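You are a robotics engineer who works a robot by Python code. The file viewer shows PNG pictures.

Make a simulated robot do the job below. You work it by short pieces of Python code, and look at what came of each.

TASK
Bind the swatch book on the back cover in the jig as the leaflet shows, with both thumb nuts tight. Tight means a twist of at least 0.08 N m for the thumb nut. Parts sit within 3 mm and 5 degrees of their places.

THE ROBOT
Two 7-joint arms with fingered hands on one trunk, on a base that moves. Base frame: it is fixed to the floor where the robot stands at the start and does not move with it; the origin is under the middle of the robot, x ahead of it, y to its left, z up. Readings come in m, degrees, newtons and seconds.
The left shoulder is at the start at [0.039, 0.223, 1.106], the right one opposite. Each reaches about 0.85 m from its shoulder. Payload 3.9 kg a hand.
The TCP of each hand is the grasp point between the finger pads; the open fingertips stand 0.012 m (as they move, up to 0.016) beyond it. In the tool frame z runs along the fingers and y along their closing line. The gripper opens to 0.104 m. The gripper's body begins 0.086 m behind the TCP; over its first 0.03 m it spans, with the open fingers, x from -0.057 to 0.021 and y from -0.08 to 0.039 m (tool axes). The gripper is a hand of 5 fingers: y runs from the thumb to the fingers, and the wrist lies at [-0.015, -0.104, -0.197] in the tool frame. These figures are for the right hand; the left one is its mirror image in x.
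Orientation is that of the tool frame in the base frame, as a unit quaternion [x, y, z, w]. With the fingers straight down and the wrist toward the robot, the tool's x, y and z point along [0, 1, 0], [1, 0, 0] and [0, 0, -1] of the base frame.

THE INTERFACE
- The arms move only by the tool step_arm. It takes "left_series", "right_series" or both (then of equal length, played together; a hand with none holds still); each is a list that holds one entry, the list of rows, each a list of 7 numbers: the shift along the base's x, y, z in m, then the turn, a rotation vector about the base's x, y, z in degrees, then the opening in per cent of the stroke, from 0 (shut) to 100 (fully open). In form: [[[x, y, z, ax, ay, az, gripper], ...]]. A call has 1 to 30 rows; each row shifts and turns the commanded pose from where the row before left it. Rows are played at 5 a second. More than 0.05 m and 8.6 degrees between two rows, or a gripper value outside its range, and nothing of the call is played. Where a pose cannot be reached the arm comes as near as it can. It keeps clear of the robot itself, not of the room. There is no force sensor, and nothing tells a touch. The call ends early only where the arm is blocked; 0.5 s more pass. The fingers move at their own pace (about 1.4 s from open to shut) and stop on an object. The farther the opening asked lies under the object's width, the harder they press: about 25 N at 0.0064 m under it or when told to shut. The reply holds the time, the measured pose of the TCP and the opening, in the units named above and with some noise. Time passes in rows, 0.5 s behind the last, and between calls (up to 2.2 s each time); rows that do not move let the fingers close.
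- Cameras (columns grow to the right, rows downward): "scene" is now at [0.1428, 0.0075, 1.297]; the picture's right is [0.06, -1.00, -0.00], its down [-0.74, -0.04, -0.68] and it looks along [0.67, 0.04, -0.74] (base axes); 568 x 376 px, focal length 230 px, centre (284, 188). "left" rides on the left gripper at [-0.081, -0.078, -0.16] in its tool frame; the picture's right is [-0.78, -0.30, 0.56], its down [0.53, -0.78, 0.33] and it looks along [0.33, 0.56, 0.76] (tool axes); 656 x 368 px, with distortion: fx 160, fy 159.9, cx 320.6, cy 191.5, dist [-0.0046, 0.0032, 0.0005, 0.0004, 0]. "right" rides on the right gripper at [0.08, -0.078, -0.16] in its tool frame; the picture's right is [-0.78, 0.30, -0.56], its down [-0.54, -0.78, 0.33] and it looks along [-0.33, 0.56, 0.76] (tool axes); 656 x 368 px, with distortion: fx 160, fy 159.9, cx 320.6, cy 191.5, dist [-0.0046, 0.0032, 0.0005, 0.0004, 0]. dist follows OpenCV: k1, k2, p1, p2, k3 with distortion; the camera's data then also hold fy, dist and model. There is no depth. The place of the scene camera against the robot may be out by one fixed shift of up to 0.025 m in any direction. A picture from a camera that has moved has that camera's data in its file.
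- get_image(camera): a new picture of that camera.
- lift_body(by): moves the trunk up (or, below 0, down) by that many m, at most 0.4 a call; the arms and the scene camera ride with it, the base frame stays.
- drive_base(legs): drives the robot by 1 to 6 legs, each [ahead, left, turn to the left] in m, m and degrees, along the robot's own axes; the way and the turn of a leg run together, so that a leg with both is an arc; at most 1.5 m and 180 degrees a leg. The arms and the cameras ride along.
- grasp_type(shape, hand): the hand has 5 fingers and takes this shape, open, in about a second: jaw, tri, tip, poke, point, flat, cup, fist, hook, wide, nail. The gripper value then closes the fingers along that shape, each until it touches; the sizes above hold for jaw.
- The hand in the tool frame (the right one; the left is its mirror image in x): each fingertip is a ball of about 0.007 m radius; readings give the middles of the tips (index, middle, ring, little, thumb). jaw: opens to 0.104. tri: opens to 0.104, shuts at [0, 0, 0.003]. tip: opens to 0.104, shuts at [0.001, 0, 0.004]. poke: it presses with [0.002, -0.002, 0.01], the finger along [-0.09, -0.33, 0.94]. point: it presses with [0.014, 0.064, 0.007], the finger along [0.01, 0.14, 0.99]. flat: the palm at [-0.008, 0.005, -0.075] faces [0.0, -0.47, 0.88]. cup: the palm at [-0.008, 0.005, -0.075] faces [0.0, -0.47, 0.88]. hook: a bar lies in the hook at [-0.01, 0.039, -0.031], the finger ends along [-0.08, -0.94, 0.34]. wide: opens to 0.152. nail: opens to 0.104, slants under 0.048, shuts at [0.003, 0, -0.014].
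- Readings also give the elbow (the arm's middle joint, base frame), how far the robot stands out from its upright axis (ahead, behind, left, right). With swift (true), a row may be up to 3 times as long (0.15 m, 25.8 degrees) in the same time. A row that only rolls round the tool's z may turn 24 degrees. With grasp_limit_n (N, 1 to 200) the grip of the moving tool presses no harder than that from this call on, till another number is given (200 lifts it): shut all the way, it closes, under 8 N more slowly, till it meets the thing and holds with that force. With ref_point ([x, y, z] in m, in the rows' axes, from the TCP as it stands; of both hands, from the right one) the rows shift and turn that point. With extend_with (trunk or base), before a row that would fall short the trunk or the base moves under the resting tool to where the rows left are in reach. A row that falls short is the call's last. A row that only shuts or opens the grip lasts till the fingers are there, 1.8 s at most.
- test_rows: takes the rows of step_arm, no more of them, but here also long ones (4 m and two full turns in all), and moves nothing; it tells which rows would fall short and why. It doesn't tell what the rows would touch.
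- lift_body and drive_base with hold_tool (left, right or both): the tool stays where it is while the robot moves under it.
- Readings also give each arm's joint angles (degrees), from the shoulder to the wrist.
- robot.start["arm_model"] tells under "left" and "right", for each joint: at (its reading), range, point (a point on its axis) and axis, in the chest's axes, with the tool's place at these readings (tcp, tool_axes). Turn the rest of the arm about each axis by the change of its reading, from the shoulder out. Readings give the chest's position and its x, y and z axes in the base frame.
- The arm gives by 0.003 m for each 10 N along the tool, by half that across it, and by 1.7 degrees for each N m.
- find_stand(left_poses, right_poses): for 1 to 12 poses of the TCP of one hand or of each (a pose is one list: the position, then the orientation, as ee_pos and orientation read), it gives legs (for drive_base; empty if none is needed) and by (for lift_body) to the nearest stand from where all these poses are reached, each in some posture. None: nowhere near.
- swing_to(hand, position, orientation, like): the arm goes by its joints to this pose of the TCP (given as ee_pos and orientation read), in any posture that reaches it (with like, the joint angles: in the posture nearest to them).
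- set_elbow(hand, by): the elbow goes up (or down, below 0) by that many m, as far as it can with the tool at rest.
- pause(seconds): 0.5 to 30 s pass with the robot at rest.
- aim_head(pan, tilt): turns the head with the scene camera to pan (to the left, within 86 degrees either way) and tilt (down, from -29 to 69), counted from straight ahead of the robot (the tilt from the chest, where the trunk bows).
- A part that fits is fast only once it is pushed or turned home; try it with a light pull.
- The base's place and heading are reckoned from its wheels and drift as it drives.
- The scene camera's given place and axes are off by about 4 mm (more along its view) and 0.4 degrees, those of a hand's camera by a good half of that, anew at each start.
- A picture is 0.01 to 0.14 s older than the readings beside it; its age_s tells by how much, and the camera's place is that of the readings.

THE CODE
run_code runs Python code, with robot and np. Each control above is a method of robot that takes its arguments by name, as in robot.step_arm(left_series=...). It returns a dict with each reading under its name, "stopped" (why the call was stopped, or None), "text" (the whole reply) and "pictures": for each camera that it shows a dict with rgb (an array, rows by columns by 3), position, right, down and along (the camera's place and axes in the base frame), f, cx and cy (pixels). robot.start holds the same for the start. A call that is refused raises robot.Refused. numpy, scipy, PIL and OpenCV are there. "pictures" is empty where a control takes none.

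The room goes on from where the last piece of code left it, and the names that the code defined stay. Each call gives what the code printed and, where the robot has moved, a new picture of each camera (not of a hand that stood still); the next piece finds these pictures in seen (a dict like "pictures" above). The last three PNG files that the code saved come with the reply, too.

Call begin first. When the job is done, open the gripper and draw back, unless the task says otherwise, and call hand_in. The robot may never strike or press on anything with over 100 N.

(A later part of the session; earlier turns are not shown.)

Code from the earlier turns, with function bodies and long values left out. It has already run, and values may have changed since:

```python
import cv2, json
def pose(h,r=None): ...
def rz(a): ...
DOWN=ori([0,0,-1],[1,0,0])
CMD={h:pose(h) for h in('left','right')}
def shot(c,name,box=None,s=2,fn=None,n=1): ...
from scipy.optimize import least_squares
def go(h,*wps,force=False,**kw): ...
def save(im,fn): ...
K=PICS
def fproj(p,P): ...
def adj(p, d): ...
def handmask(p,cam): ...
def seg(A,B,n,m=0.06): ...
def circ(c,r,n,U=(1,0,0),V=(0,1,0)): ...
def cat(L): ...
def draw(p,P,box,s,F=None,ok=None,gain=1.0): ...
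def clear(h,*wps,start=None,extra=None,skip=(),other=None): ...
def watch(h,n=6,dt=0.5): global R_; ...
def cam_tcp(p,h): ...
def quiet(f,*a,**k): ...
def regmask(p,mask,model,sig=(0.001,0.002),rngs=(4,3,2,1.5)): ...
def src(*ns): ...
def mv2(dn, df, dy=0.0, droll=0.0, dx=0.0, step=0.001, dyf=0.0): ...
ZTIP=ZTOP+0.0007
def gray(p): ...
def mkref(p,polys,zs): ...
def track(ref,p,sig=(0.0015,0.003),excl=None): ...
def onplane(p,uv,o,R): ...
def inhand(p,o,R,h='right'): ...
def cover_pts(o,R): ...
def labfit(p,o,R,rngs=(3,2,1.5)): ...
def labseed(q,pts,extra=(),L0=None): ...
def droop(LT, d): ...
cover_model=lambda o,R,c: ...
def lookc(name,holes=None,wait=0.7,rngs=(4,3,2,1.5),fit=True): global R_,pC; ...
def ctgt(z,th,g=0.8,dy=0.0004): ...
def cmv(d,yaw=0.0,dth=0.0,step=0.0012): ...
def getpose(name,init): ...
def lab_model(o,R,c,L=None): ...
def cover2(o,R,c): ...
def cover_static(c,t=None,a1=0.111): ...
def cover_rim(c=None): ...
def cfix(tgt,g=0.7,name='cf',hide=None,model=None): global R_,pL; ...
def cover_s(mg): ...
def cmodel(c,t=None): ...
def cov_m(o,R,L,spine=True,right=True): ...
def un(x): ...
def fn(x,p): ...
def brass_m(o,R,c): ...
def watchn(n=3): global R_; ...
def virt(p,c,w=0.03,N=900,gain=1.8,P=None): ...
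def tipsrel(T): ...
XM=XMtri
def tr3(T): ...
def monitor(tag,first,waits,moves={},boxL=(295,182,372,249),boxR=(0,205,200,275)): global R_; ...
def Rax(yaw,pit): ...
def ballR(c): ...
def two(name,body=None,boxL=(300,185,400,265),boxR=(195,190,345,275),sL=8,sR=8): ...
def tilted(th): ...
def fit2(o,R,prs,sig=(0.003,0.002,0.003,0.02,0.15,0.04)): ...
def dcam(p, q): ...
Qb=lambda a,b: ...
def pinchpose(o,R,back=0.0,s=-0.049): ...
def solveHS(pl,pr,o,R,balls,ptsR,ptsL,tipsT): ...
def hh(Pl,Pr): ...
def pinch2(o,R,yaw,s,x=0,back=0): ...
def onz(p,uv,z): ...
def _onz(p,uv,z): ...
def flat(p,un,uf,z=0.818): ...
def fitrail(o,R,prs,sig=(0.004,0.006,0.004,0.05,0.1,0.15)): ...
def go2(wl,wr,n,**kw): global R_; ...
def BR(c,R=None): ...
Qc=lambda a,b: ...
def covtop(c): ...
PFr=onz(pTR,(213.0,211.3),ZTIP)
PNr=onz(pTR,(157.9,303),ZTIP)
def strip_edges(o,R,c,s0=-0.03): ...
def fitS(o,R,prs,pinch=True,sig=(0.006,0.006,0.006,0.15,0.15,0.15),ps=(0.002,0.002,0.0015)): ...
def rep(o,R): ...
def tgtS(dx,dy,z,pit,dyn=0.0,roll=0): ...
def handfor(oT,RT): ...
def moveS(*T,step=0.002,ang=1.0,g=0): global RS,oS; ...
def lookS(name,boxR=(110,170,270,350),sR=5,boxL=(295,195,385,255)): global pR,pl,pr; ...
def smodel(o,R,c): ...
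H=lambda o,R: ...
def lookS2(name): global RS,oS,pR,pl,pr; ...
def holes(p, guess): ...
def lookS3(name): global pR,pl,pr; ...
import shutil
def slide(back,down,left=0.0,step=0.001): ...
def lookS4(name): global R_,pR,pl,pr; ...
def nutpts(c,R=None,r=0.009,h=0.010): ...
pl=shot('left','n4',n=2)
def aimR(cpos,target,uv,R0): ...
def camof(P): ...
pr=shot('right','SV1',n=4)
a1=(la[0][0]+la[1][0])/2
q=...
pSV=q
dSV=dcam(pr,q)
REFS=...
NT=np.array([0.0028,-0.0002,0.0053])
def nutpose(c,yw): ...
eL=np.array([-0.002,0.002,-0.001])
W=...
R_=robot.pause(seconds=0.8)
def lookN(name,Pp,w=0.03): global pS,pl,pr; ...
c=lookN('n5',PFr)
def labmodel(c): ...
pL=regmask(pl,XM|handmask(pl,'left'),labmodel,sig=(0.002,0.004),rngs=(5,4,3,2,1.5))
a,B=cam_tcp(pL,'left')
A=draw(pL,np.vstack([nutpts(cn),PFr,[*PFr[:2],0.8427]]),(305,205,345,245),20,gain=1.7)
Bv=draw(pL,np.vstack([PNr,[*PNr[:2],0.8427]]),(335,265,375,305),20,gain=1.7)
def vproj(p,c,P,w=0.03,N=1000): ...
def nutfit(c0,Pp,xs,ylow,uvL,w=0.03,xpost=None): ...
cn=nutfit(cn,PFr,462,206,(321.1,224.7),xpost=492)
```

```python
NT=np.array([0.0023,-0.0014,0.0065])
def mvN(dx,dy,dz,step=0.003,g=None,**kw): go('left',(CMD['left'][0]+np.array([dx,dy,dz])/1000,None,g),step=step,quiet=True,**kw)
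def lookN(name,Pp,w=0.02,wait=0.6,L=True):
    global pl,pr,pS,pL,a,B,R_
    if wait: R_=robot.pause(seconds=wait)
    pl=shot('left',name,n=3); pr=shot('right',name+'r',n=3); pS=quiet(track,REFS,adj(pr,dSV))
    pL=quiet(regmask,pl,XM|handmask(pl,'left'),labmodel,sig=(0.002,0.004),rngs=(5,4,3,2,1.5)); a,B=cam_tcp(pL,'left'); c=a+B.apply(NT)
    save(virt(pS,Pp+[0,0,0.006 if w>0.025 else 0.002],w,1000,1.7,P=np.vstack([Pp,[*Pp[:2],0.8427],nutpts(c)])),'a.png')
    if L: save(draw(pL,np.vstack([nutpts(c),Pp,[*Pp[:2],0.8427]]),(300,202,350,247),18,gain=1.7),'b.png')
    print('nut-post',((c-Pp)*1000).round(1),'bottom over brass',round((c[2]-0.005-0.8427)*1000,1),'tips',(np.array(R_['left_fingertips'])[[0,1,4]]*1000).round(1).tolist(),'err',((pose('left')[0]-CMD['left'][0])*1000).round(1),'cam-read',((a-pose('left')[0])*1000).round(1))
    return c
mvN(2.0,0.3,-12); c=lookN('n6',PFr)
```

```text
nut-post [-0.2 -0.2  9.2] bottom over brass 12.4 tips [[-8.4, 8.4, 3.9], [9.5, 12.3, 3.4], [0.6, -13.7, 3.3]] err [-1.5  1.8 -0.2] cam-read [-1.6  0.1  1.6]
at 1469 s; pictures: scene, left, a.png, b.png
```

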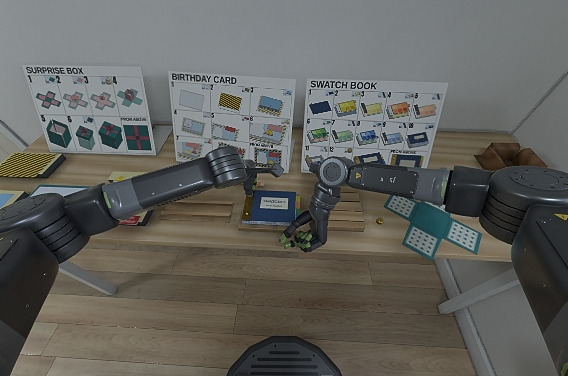

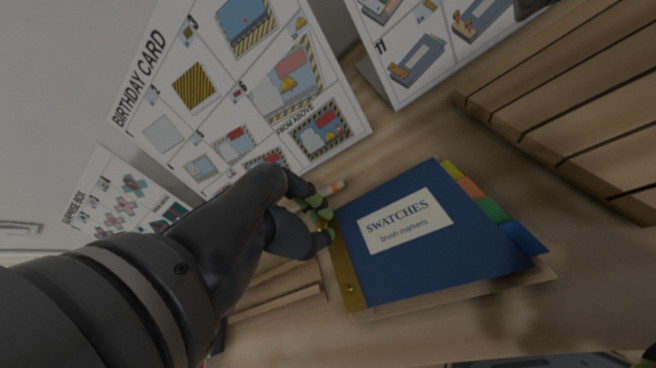

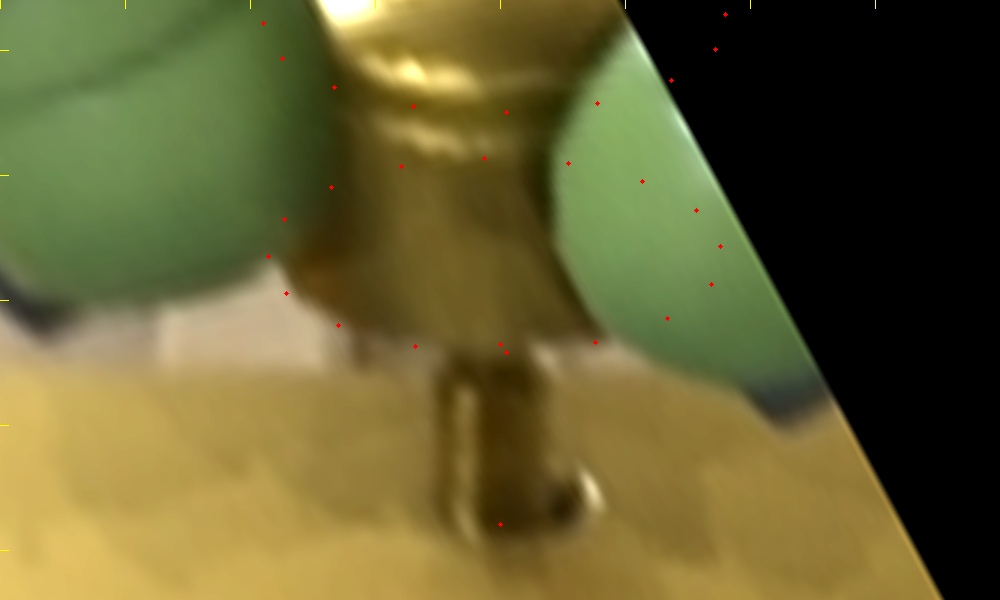

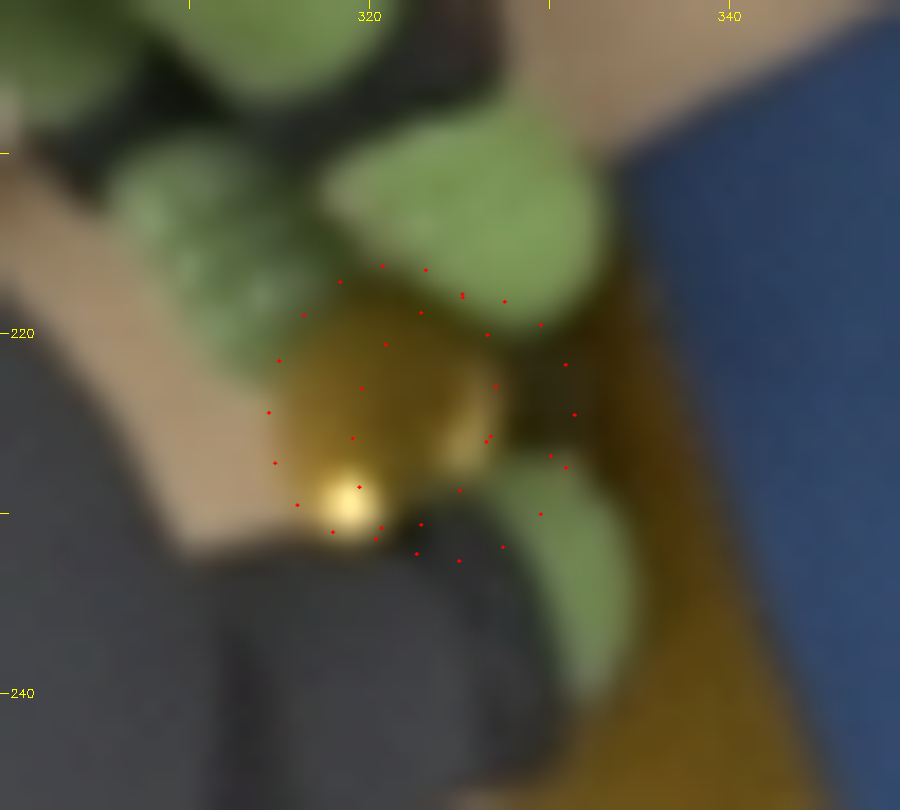

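```python
mvN(-0.2,0,-6,step=0.0012); c=lookN('n7',PFr)
```

```text
nut-post [-0.5 -0.3  2.5] bottom over brass 5.7 tips [[-8.4, 8.4, 3.9], [9.5, 12.3, 3.4], [0.6, -13.7, 3.3]] err [-2.   2.8  0.4] cam-read [-1.1 -0.9  0.3]
at 1471 s; pictures: scene, left, a.png, b.png
```

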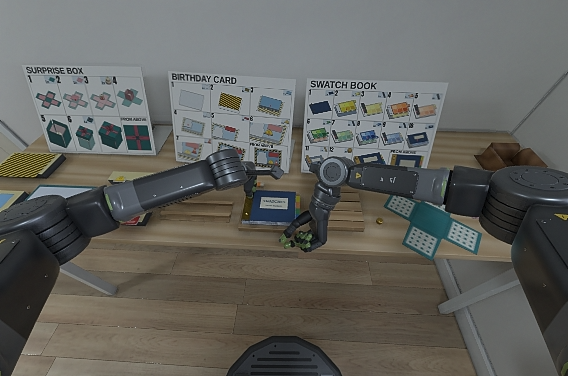

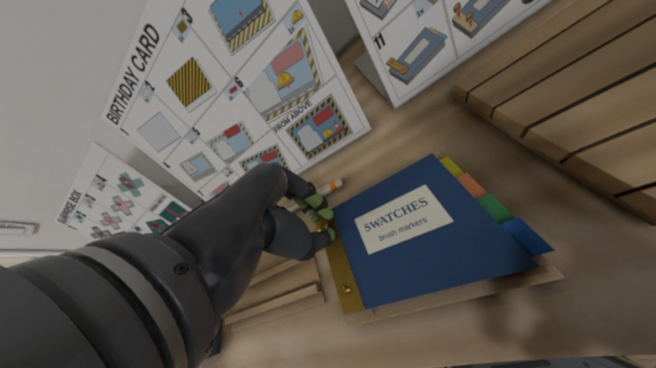

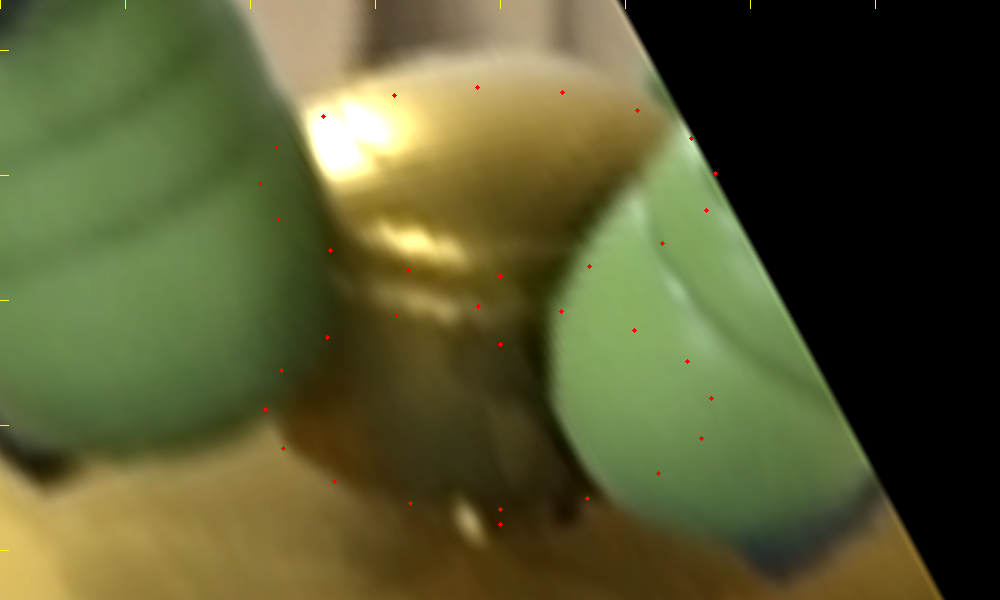

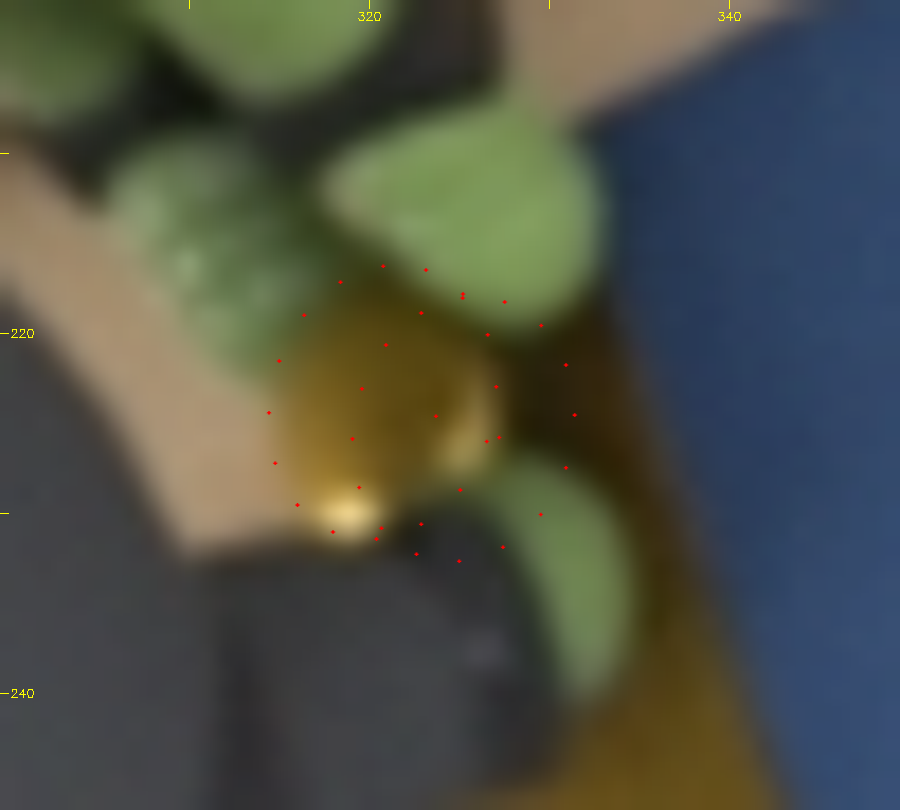

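```python
mvN(0,0,-2.5,step=0.0008); c=lookN('n8',PFr)
```

```text
nut-post [-0.4 -0.4  1.5] bottom over brass 4.7 tips [[-9.0, 7.0, 2.4], [8.7, 12.2, 4.1], [1.0, -13.7, 3.2]] err [-2.   1.6  0.3] cam-read [-1.1  0.2  1.9]
at 1472 s; pictures: scene, a.png, b.png
```

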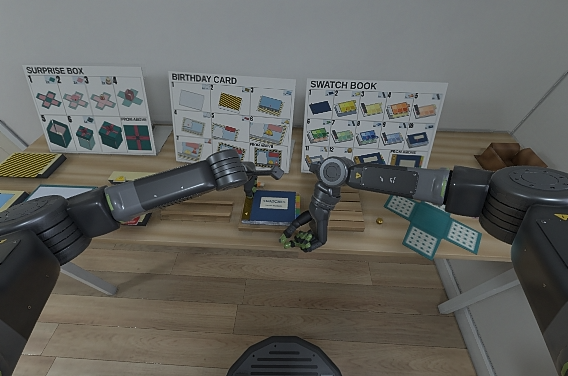

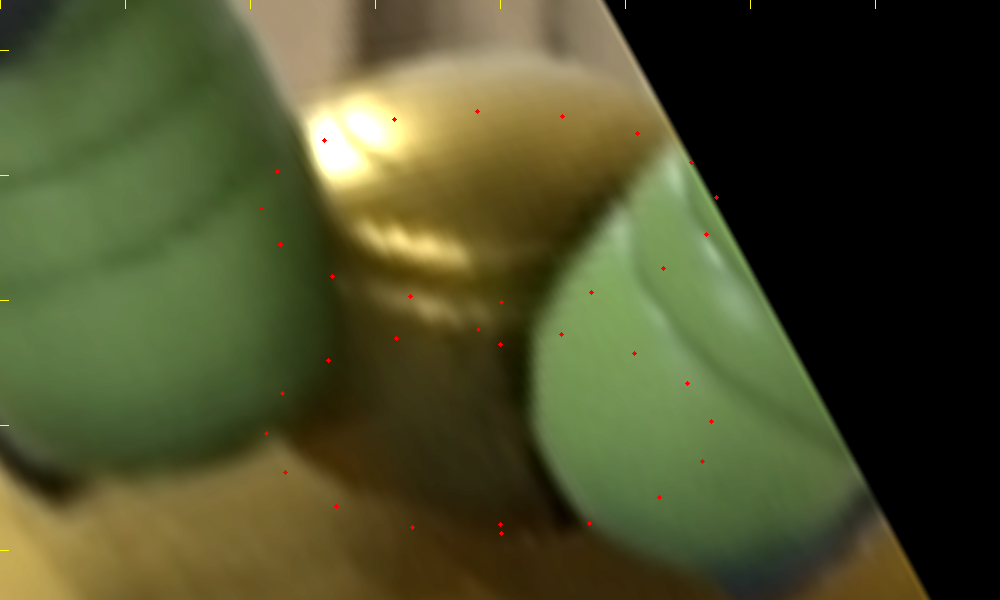

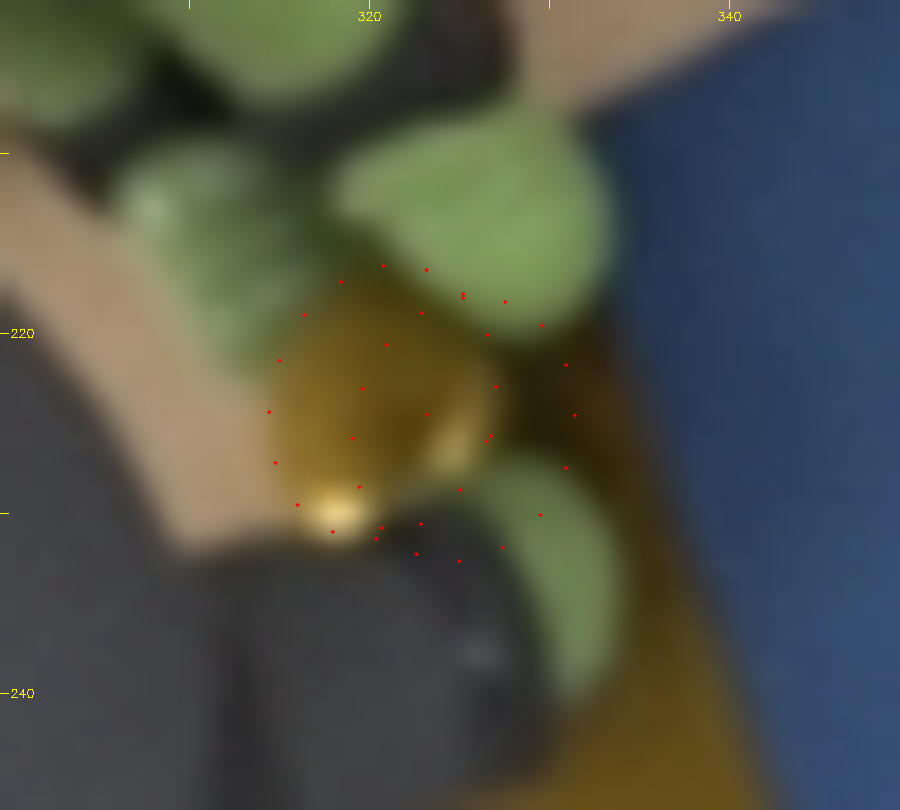

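```python
YW=0.0
def turn(dy,dz=0.0,dxy=(0,0),ang=6,g=None,ax=None,**kw):
    global YW
    p0,R0=CMD['left']; t=NT if ax is None else ax; c0=p0+R0.apply(t); n=int(np.ceil(abs(dy)/ang)); W=[]
    for i in range(1,n+1):
        R=rz(dy*i/n)*R0; W.append((c0+np.array([dxy[0],dxy[1],dz])/1000*i/n-R.apply(t),R,g))
    go('left',*W,ang=ang+0.01,quiet=True,**kw); YW+=dy
turn(-40,-0.3); c=lookN('n9',PFr); print(R_['left_joint angles'])
```

```text
nut-post [ 0.1 -1.5  0.4] bottom over brass 3.6 tips [[-9.0, 7.0, 2.4], [8.8, 11.2, 4.6], [-1.1, -14.5, 3.0]] err [-1.4  0.7  1.3] cam-read [-1.1  0.   0.2]
[70.6, 37.1, -84.3, 89.8, 62.9, -46.8, 17.3]
at 1475 s; pictures: scene, left, a.png, b.png
```

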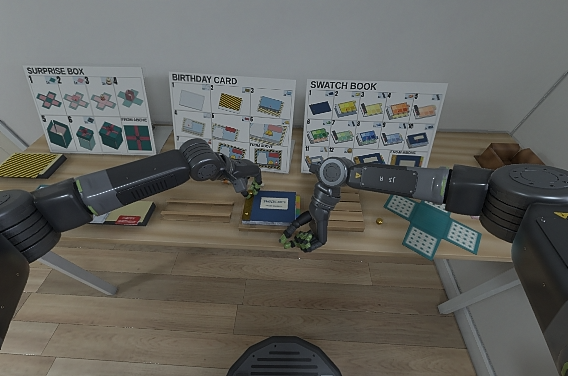

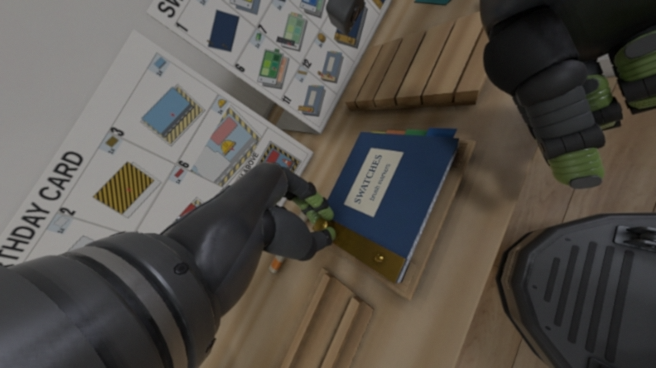

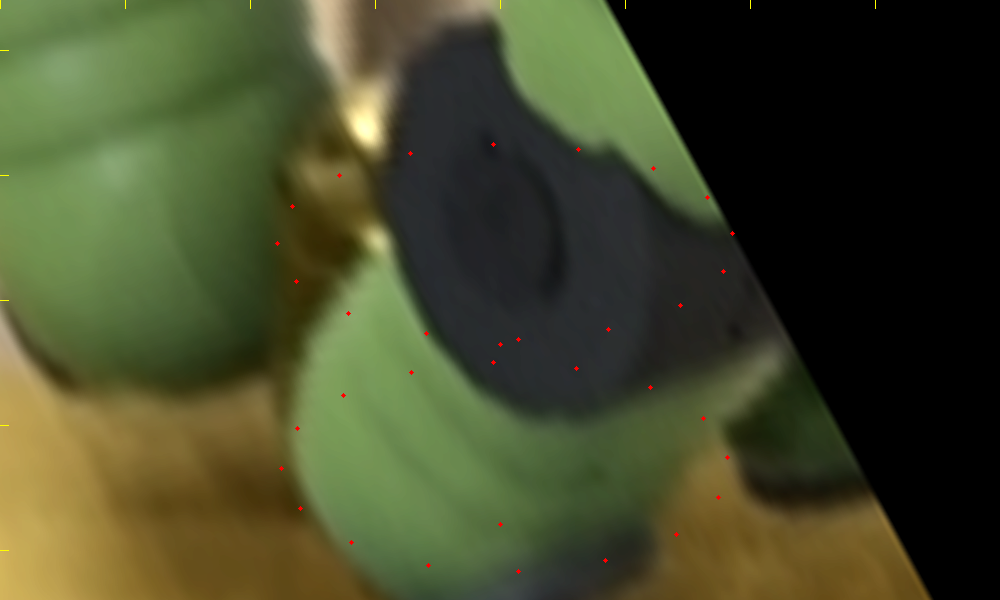

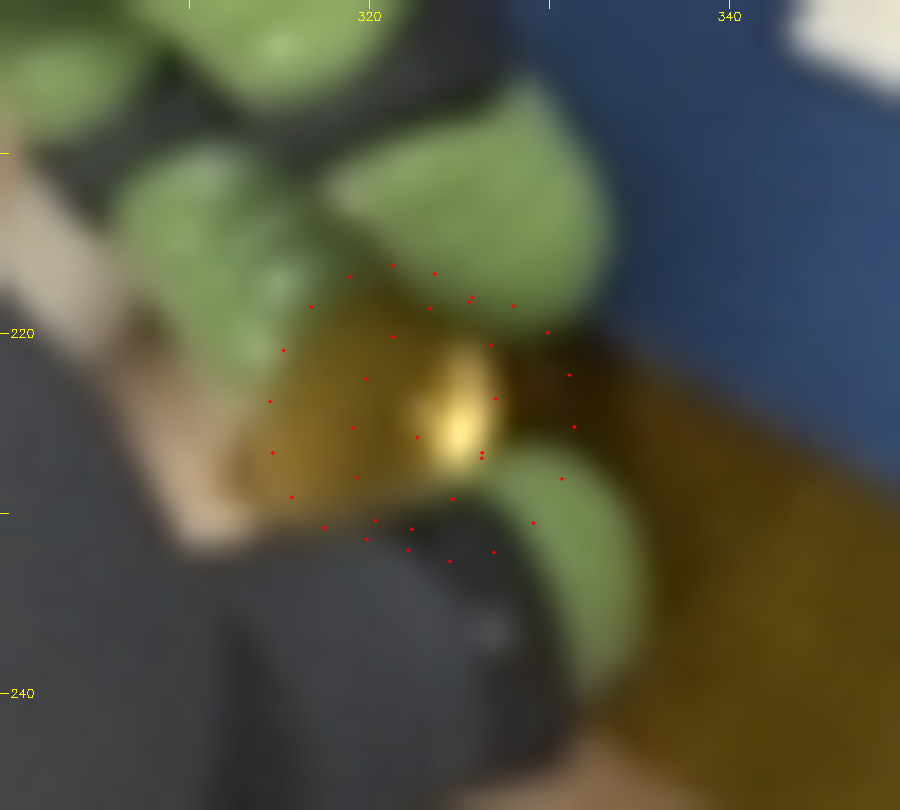

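```python
turn(-40,0.0,(-0.3,1.4)); c=lookN('n10',PFr); print(R_['left_joint angles'])
```

```text
nut-post [-1.7  0.1  1.5] bottom over brass 4.7 tips [[-9.2, 7.5, 4.2], [8.8, 11.5, 4.5], [-0.5, -14.3, 3.2]] err [-2.8  2.   0.7] cam-read [-1.2 -1.   1.8]
[70.1, 32.1, -78.4, 71.7, 101.3, -57.5, -51.1]
at 1478 s; pictures: scene, left, a.png, b.png
```

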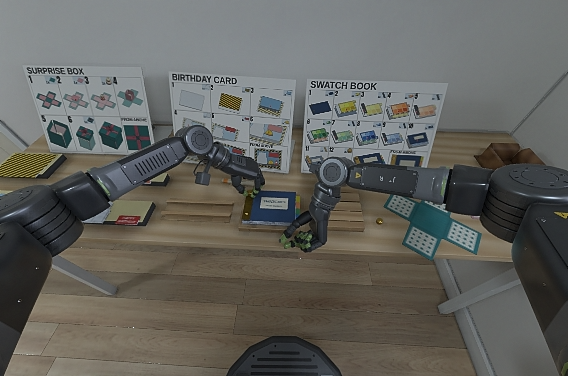

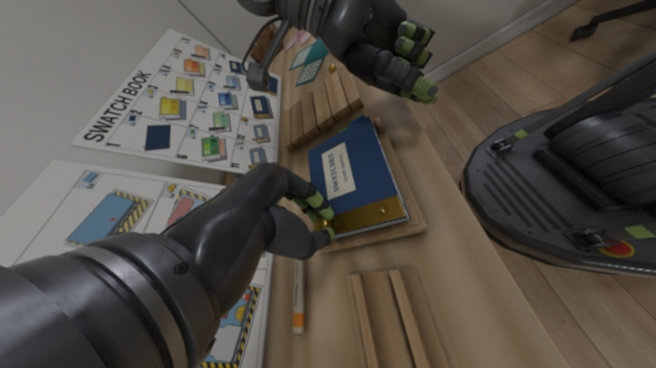

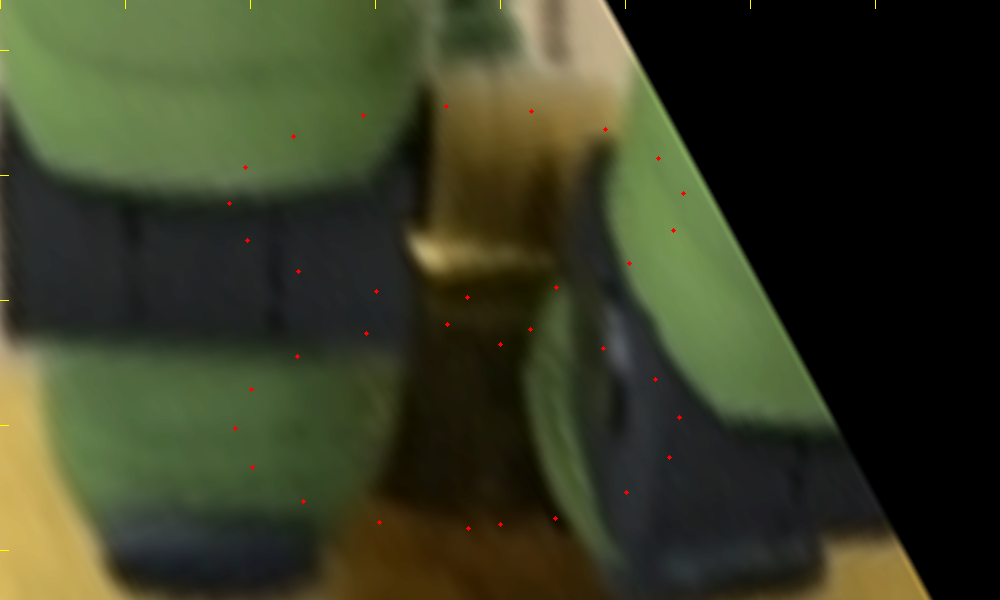

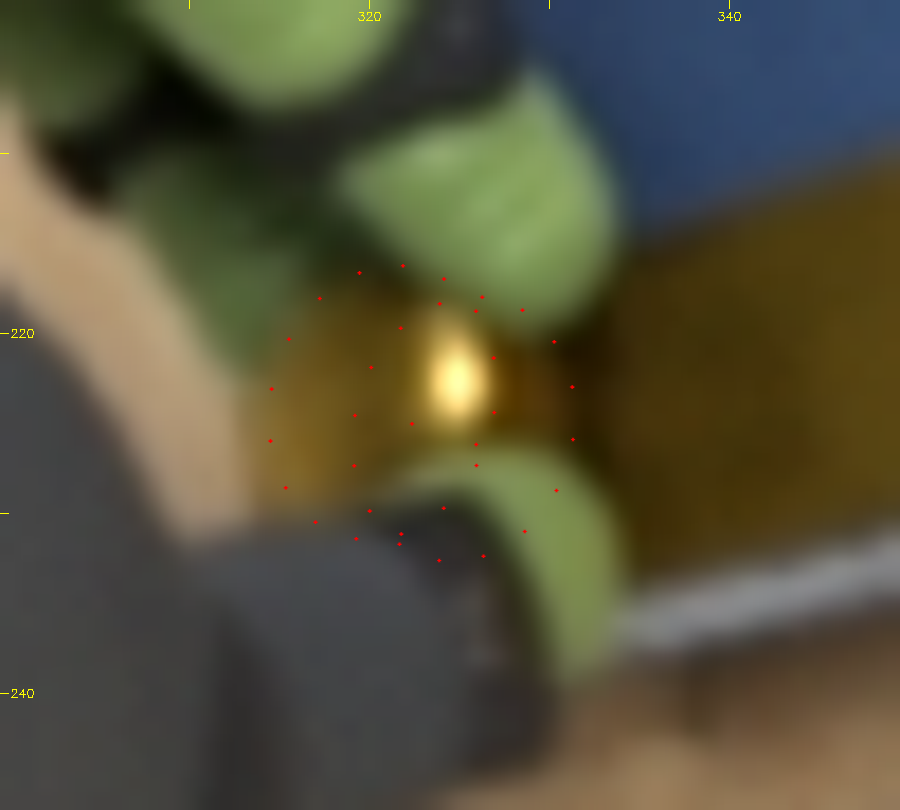

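```python
turn(-35,-0.3,(1.7,0)); c=lookN('n11',PFr); print(R_['left_joint angles']); shutil.copy('b.png','c.png')
go('left',(None,None,30),quiet=True); watch('left',1,0.5)
turn(115,0.3+2.0,(-1.4,-1.4),ang=8); c=lookN('n12',PFr)
```

```text
nut-post [-0.6  1.9  2.5] bottom over brass 5.7 tips [[-9.2, 7.6, 4.7], [8.8, 11.5, 4.5], [0.5, -12.4, 2.9]] err [-4.   3.4  1. ] cam-read [-0.6 -0.6  2.8]
[73.2, 18.8, -76.6, 46.4, 110.3, -83.4, -93.1]
[ -8.9  22.1   3.8   8.4  23.3   3.7  -0.1 -24.    3.7] 0.0296
nut-post [-0.1  0.2  3.4] bottom over brass 6.6 tips [[-8.9, 22.1, 3.8], [8.4, 23.3, 3.7], [-0.1, -24.0, 3.7]] err [-1.8  2.6  2.2] cam-read [-0.9 -0.2  0.2]
at 1486 s; pictures: scene, left, c.png, a.png, b.png
```

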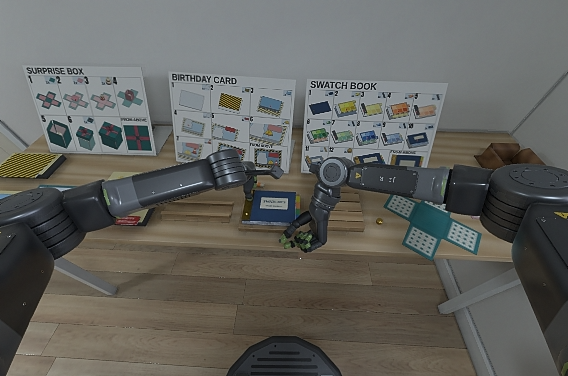

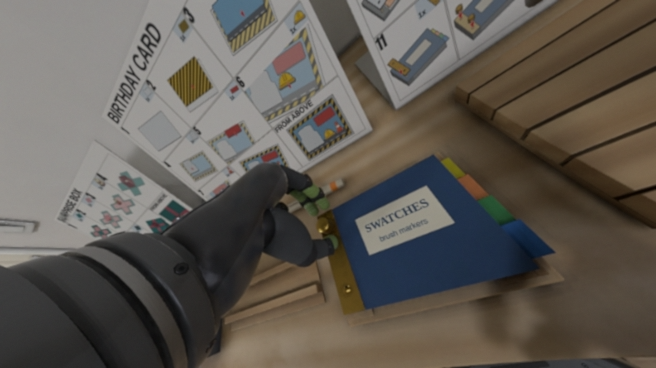

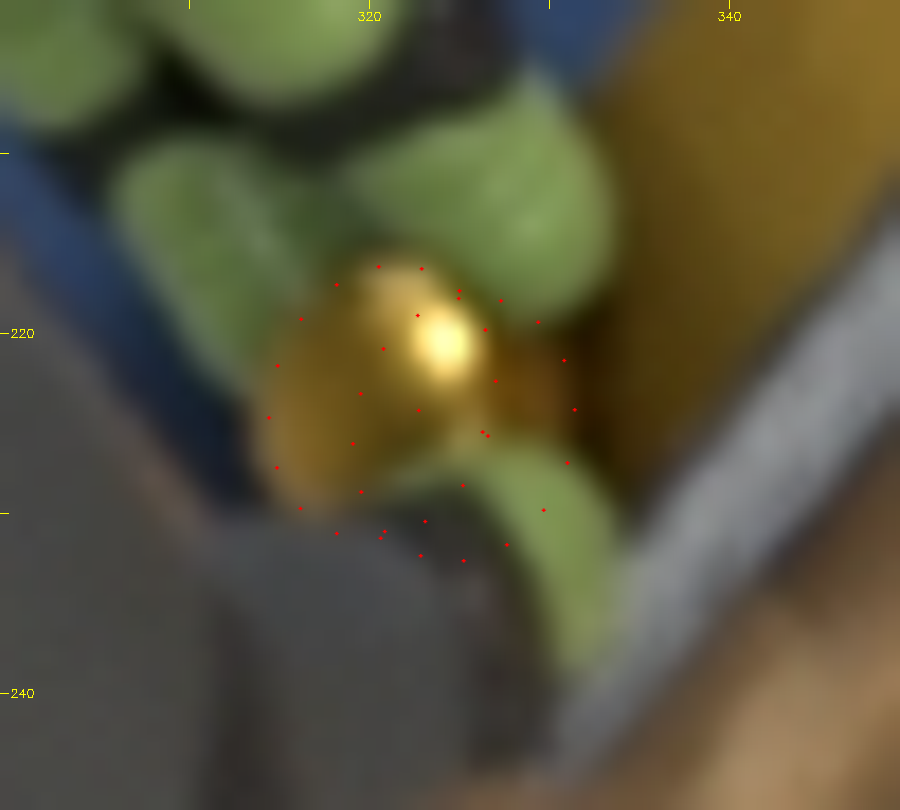

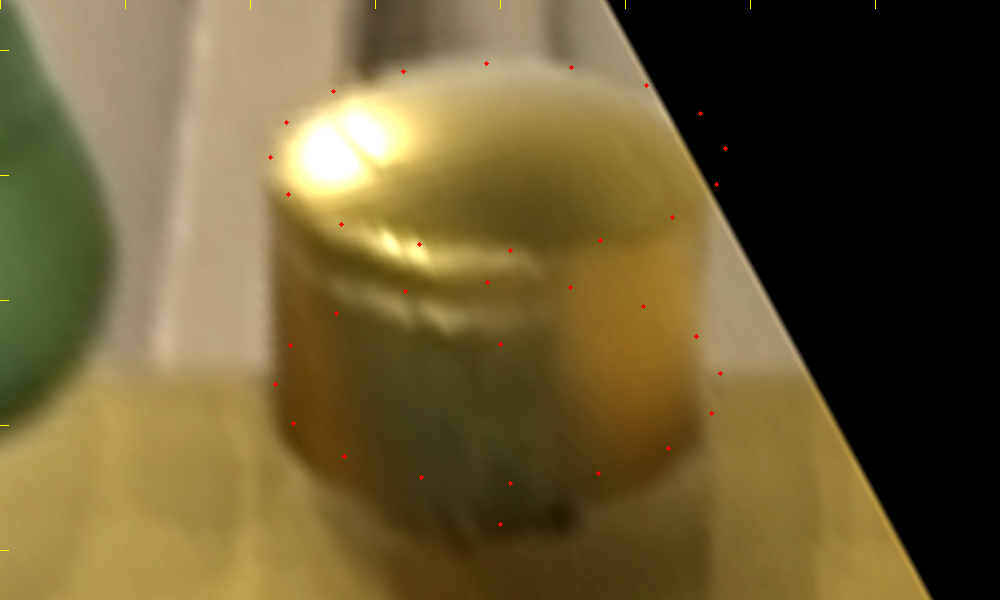

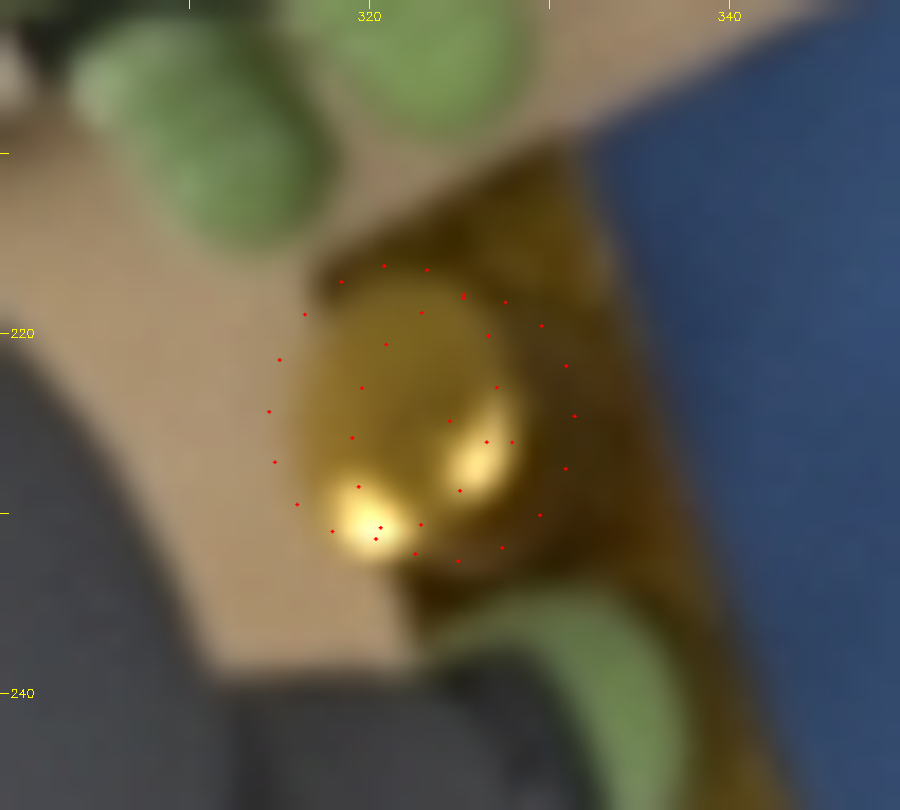

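```python
NT0=NT.copy(); NT=np.array([0.0003,-0.0004,0.0065])
P0=CMD['left'][0]+CMD['left'][1].apply(NT0)+[-0.0003,-0.0002,-0.0035]    # commanded place of the nut axis point at yaw 0
COMP=np.array([[0,0,0,0],[40,-0.4,1.1,0],[80,1.0,0.9,0],[115,1.5,-0.7,0]],float)
def posyaw(yw,dz=0.0):
    d=np.array([np.interp(-yw,COMP[:,0],COMP[:,i]) for i in(1,2,3)])/1000; R=rz(yw)*DOWN; return P0+d+[0,0,dz/1000]-R.apply(NT),R
def arc(y0,y1,g,ang,dz0=0,dz1=0,**kw):
    n=int(np.ceil(abs(y1-y0)/ang)); W=[(*posyaw(y0+(y1-y0)*i/n,dz0+(dz1-dz0)*i/n),g) for i in range(1,n+1)]
    go('left',*W,ang=ang+0.05,quiet=True,**kw)
def tp(): return (np.array(R_['left_fingertips'])[[0,1,4]]*1000).round(1).tolist()
def stroke(F=10,span=115,ang=7,verbose=True):
    go('left',(None,None,0),grasp_limit_n=F,quiet=True); t0=tp()
    arc(0,-span,0,ang); t1=tp(); e=((pose('left')[0]-CMD['left'][0])*1000).round(1); dr=(pose('left')[1]*CMD['left'][1].inv()).as_rotvec(degrees=True).round(1)
    go('left',(None,None,28),quiet=True); arc(-span,0,28,8.4)
    if verbose: print(t0,'->',t1,e,dr)
HIST=[]
def side(Pp,name):
    global pr,pS,R_
    R_=robot.pause(seconds=0.5); pr=shot('right',name,n=3); pS=quiet(track,REFS,adj(pr,dSV)); K[name+'S']=pS
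    im=virt(pS,Pp+[0,0,0.0],0.016,480,1.7,P=np.vstack([circ(np.r_[Pp[:2],0.8427],0.009,24)[0]])); im2=virt(pS,Pp+[0,0,-0.0],0.016,480,1.7)
    return im
def vside(pS,Pp):
    ims=[virt(pS,Pp+[0,0,dz],0.014,420,1.7,P=circ(np.r_[Pp[:2],0.8427],0.009,24)[0]) for dz in(0.0088,-0.0095)]; return np.vstack(ims)
def vside(pS,Pp):
    im=virt(pS,Pp+[0,0,-0.001],0.025,800,1.7,P=circ(np.r_[Pp[:2],0.8427],0.009,24)[0]); im=im[:,200:600].copy()
    for y in range(0,480,40): cv2.line(im,(0,y),(14,y),(255,255,0),1); cv2.putText(im,str(y),(16,y+4),0,0.35,(255,255,0),1)
    return im
HIST=[vside(pS,PFr)]
go('left',(*posyaw(0),28),step=0.002,quiet=True); c=lookN('n13',PFr)
for i in range(2):
    stroke(10); side(PFr,'s%d'%len(HIST)); HIST.append(vside(pS,PFr))
save(np.hstack(HIST[-3:]),'c.png')
```

```text
nut-post [-0.1 -0.2 -0.1] bottom over brass 3.1 tips [[-8.9, 22.1, 3.8], [8.4, 21.6, 4.3], [-0.9, -22.4, 3.4]] err [-1.8  2.9  1.3] cam-read [-0.6 -0.7  1.1]
[[-8.9, 9.7, 4.1], [8.9, 11.5, 4.4], [-0.2, -14.4, 2.3]] -> [[-8.9, 9.7, 4.1], [9.6, 9.9, 4.2], [-1.3, -13.9, 2.5]] [-2.8  4.   1.5] [-0.7  0.2 -0. ]
[[-9.4, 10.8, 4.1], [8.1, 11.4, 3.6], [-0.5, -14.2, 2.7]] -> [[-9.4, 10.8, 4.1], [9.2, 9.6, 3.0], [0.1, -13.8, 3.2]] [-1.7  2.9  1.4] [-0.6  0.4  0.1]
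at 1509 s; pictures: scene, left, a.png, b.png, c.png
```

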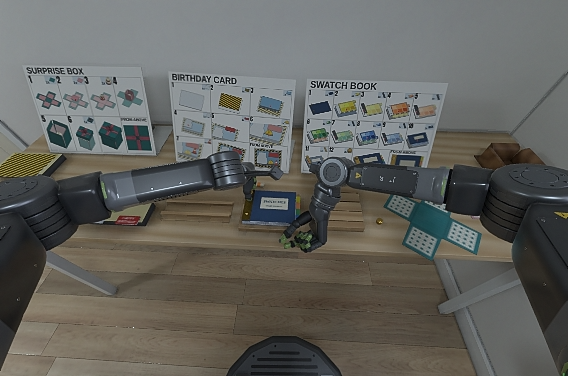

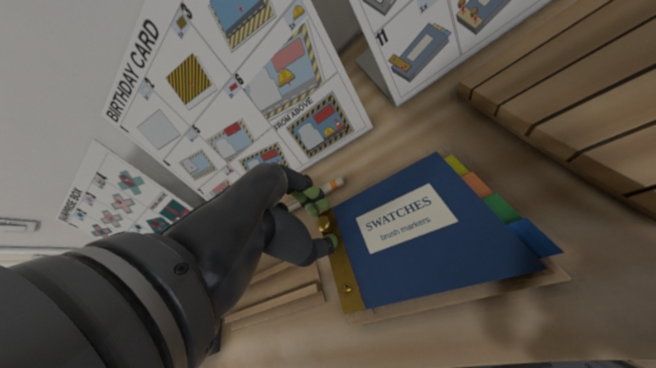

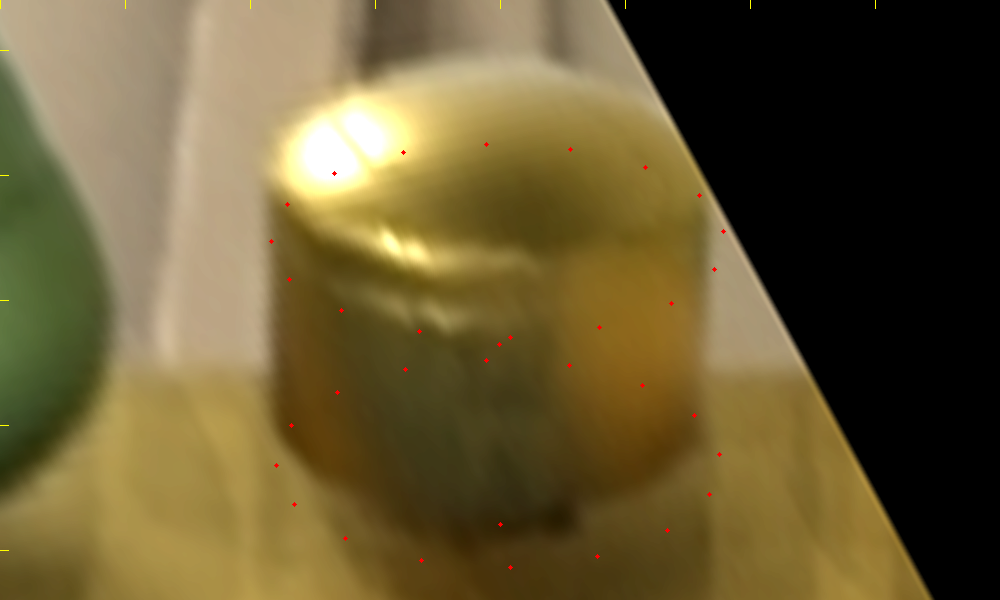

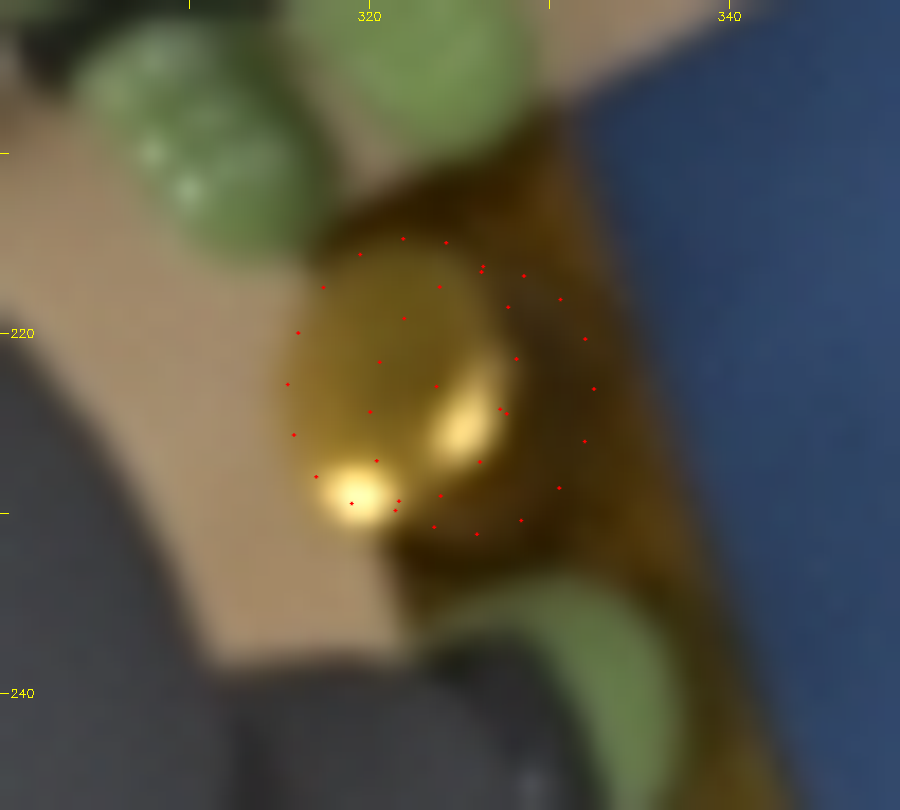

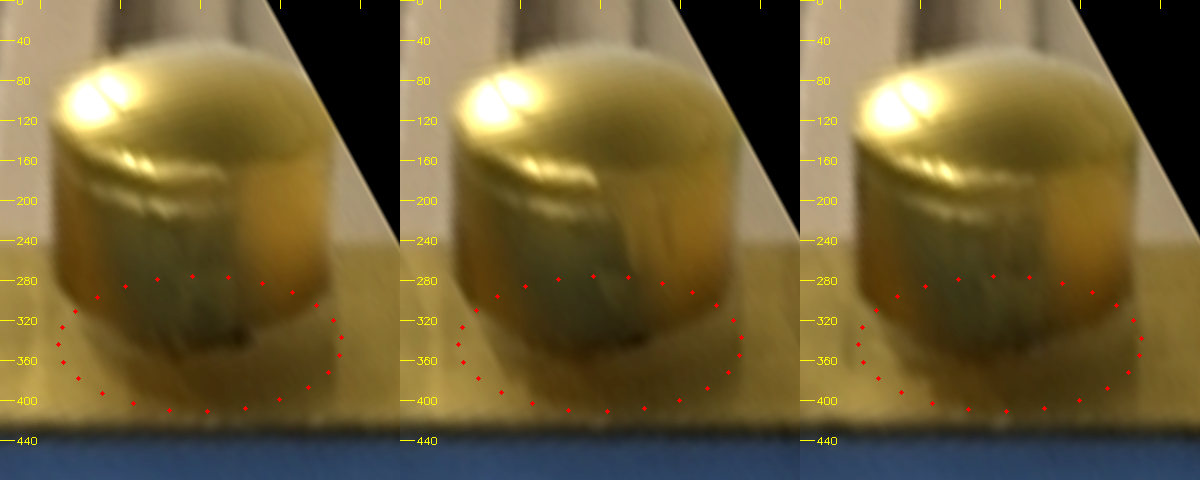

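```python
def nuth(pS,Pp,ref):
    # height change by template match of the dome against a reference view
    f=lambda p:cv2.cvtColor(virt(p,Pp+[0,0,-0.001],0.025,800,1.0),cv2.COLOR_RGB2GRAY).astype(np.float32)
    a,b=f(ref),f(pS); T=a[60:150,265:420]; r=cv2.matchTemplate(b[40:260,245:440],T,cv2.TM_CCOEFF_NORMED); y,x=np.unravel_index(r.argmax(),r.shape)
    dy=y+(0.5*(r[y-1,x]-r[y+1,x])/(r[y-1,x]-2*r[y,x]+r[y+1,x]) if 0<y<r.shape[0]-1 else 0)-20
    return round(float(dy/14.4),2),round((x-20)/16,2),round(float(r.max()),3)
REFN=K['s1S']; print(nuth(K['s2S'],PFr,REFN))
ps0=shot('scene','sc0',n=2)
for i in range(4):
    stroke(10); side(PFr,'s%d'%len(HIST)); HIST.append(vside(pS,PFr)); print('   down mm',nuth(pS,PFr,REFN))
save(np.hstack(HIST[-4:]),'c.png')
```

```text
(0.24, np.float64(0.0), 0.996)
[[-9.5, 10.8, 4.0], [9.2, 11.1, 3.7], [0.1, -14.4, 3.4]] -> [[-8.6, 11.5, 3.6], [8.0, 10.6, 3.9], [0.1, -14.4, 3.4]] [-2.2  2.9  2.2] [-0.6  0.5  0.2]
   down mm (0.43, np.float64(0.0), 0.998)
[[-9.0, 8.5, 5.1], [9.7, 11.2, 3.4], [-1.7, -15.0, 2.4]] -> [[-10.2, 9.1, 4.1], [9.1, 9.5, 2.9], [-0.9, -14.3, 3.2]] [-0.7  4.2  2.3] [-0.5  0.3  0.1]
   down mm (0.75, np.float64(-0.06), 0.998)
[[-9.4, 9.1, 4.5], [9.0, 10.4, 3.4], [-1.0, -15.5, 3.5]] -> [[-9.1, 9.9, 4.8], [9.3, 9.1, 4.3], [-0.7, -14.4, 2.4]] [-2.6  3.4  0.8] [-0.7  0.3  0.2]
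   down mm (1.01, np.float64(0.0), 0.997)
[[-9.0, 9.0, 4.4], [9.5, 10.5, 3.7], [-0.4, -15.0, 2.9]] -> [[-9.0, 9.0, 4.4], [8.5, 8.6, 3.1], [1.5, -12.0, 2.2]] [0.1 2.6 0.9] [-0.3  0.4  0.5]
   down mm (1.29, np.float64(0.0), 0.994)
at 1553 s; pictures: scene, left, c.png
```

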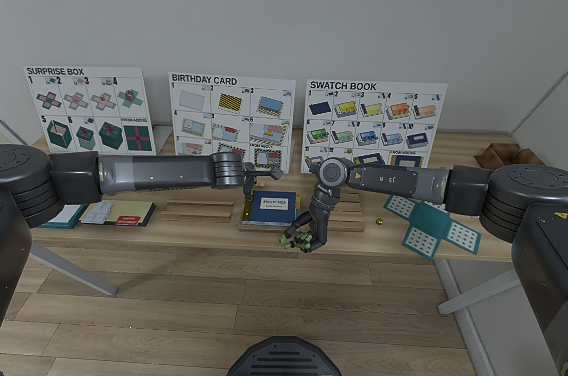

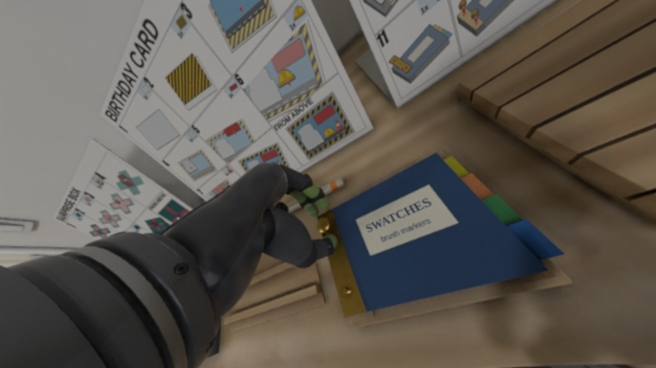

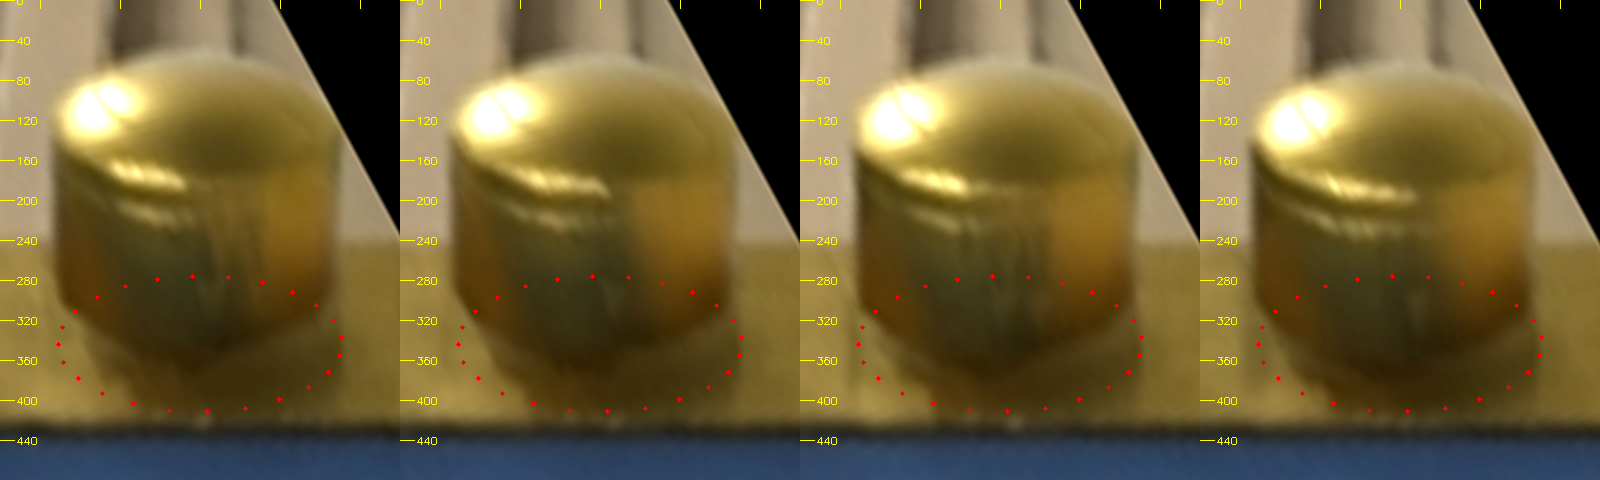

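```python
print(R_['left_joint angles'],R_['left_elbow'])
R_=robot.set_elbow(hand='left',by=-0.06); print(R_['left_joint angles'],R_['left_elbow'],R_['stopped'],(pose('left')[0]-CMD['left'][0]).round(4))
c=lookN('n14',PFr)
```

```text
[85.0, 30.1, -106.3, 95.1, 42.6, -61.4, 84.1] [0.2593, 0.3167, 1.155]
[73.3, 31.7, -89.7, 95.3, 37.5, -68.8, 74.6] [0.2408, 0.3167, 1.0996] None [0.0006 0.0021 0.0012]
nut-post [2.2 0.1 0.3] bottom over brass 3.5 tips [[-9.0, 22.4, 3.5], [8.6, 21.2, 2.4], [0.2, -23.3, 3.0]] err [0.7 1.9 1.4] cam-read [-0.9  0.6  1.4]
at 1554 s; pictures: scene, a.png, b.png
```

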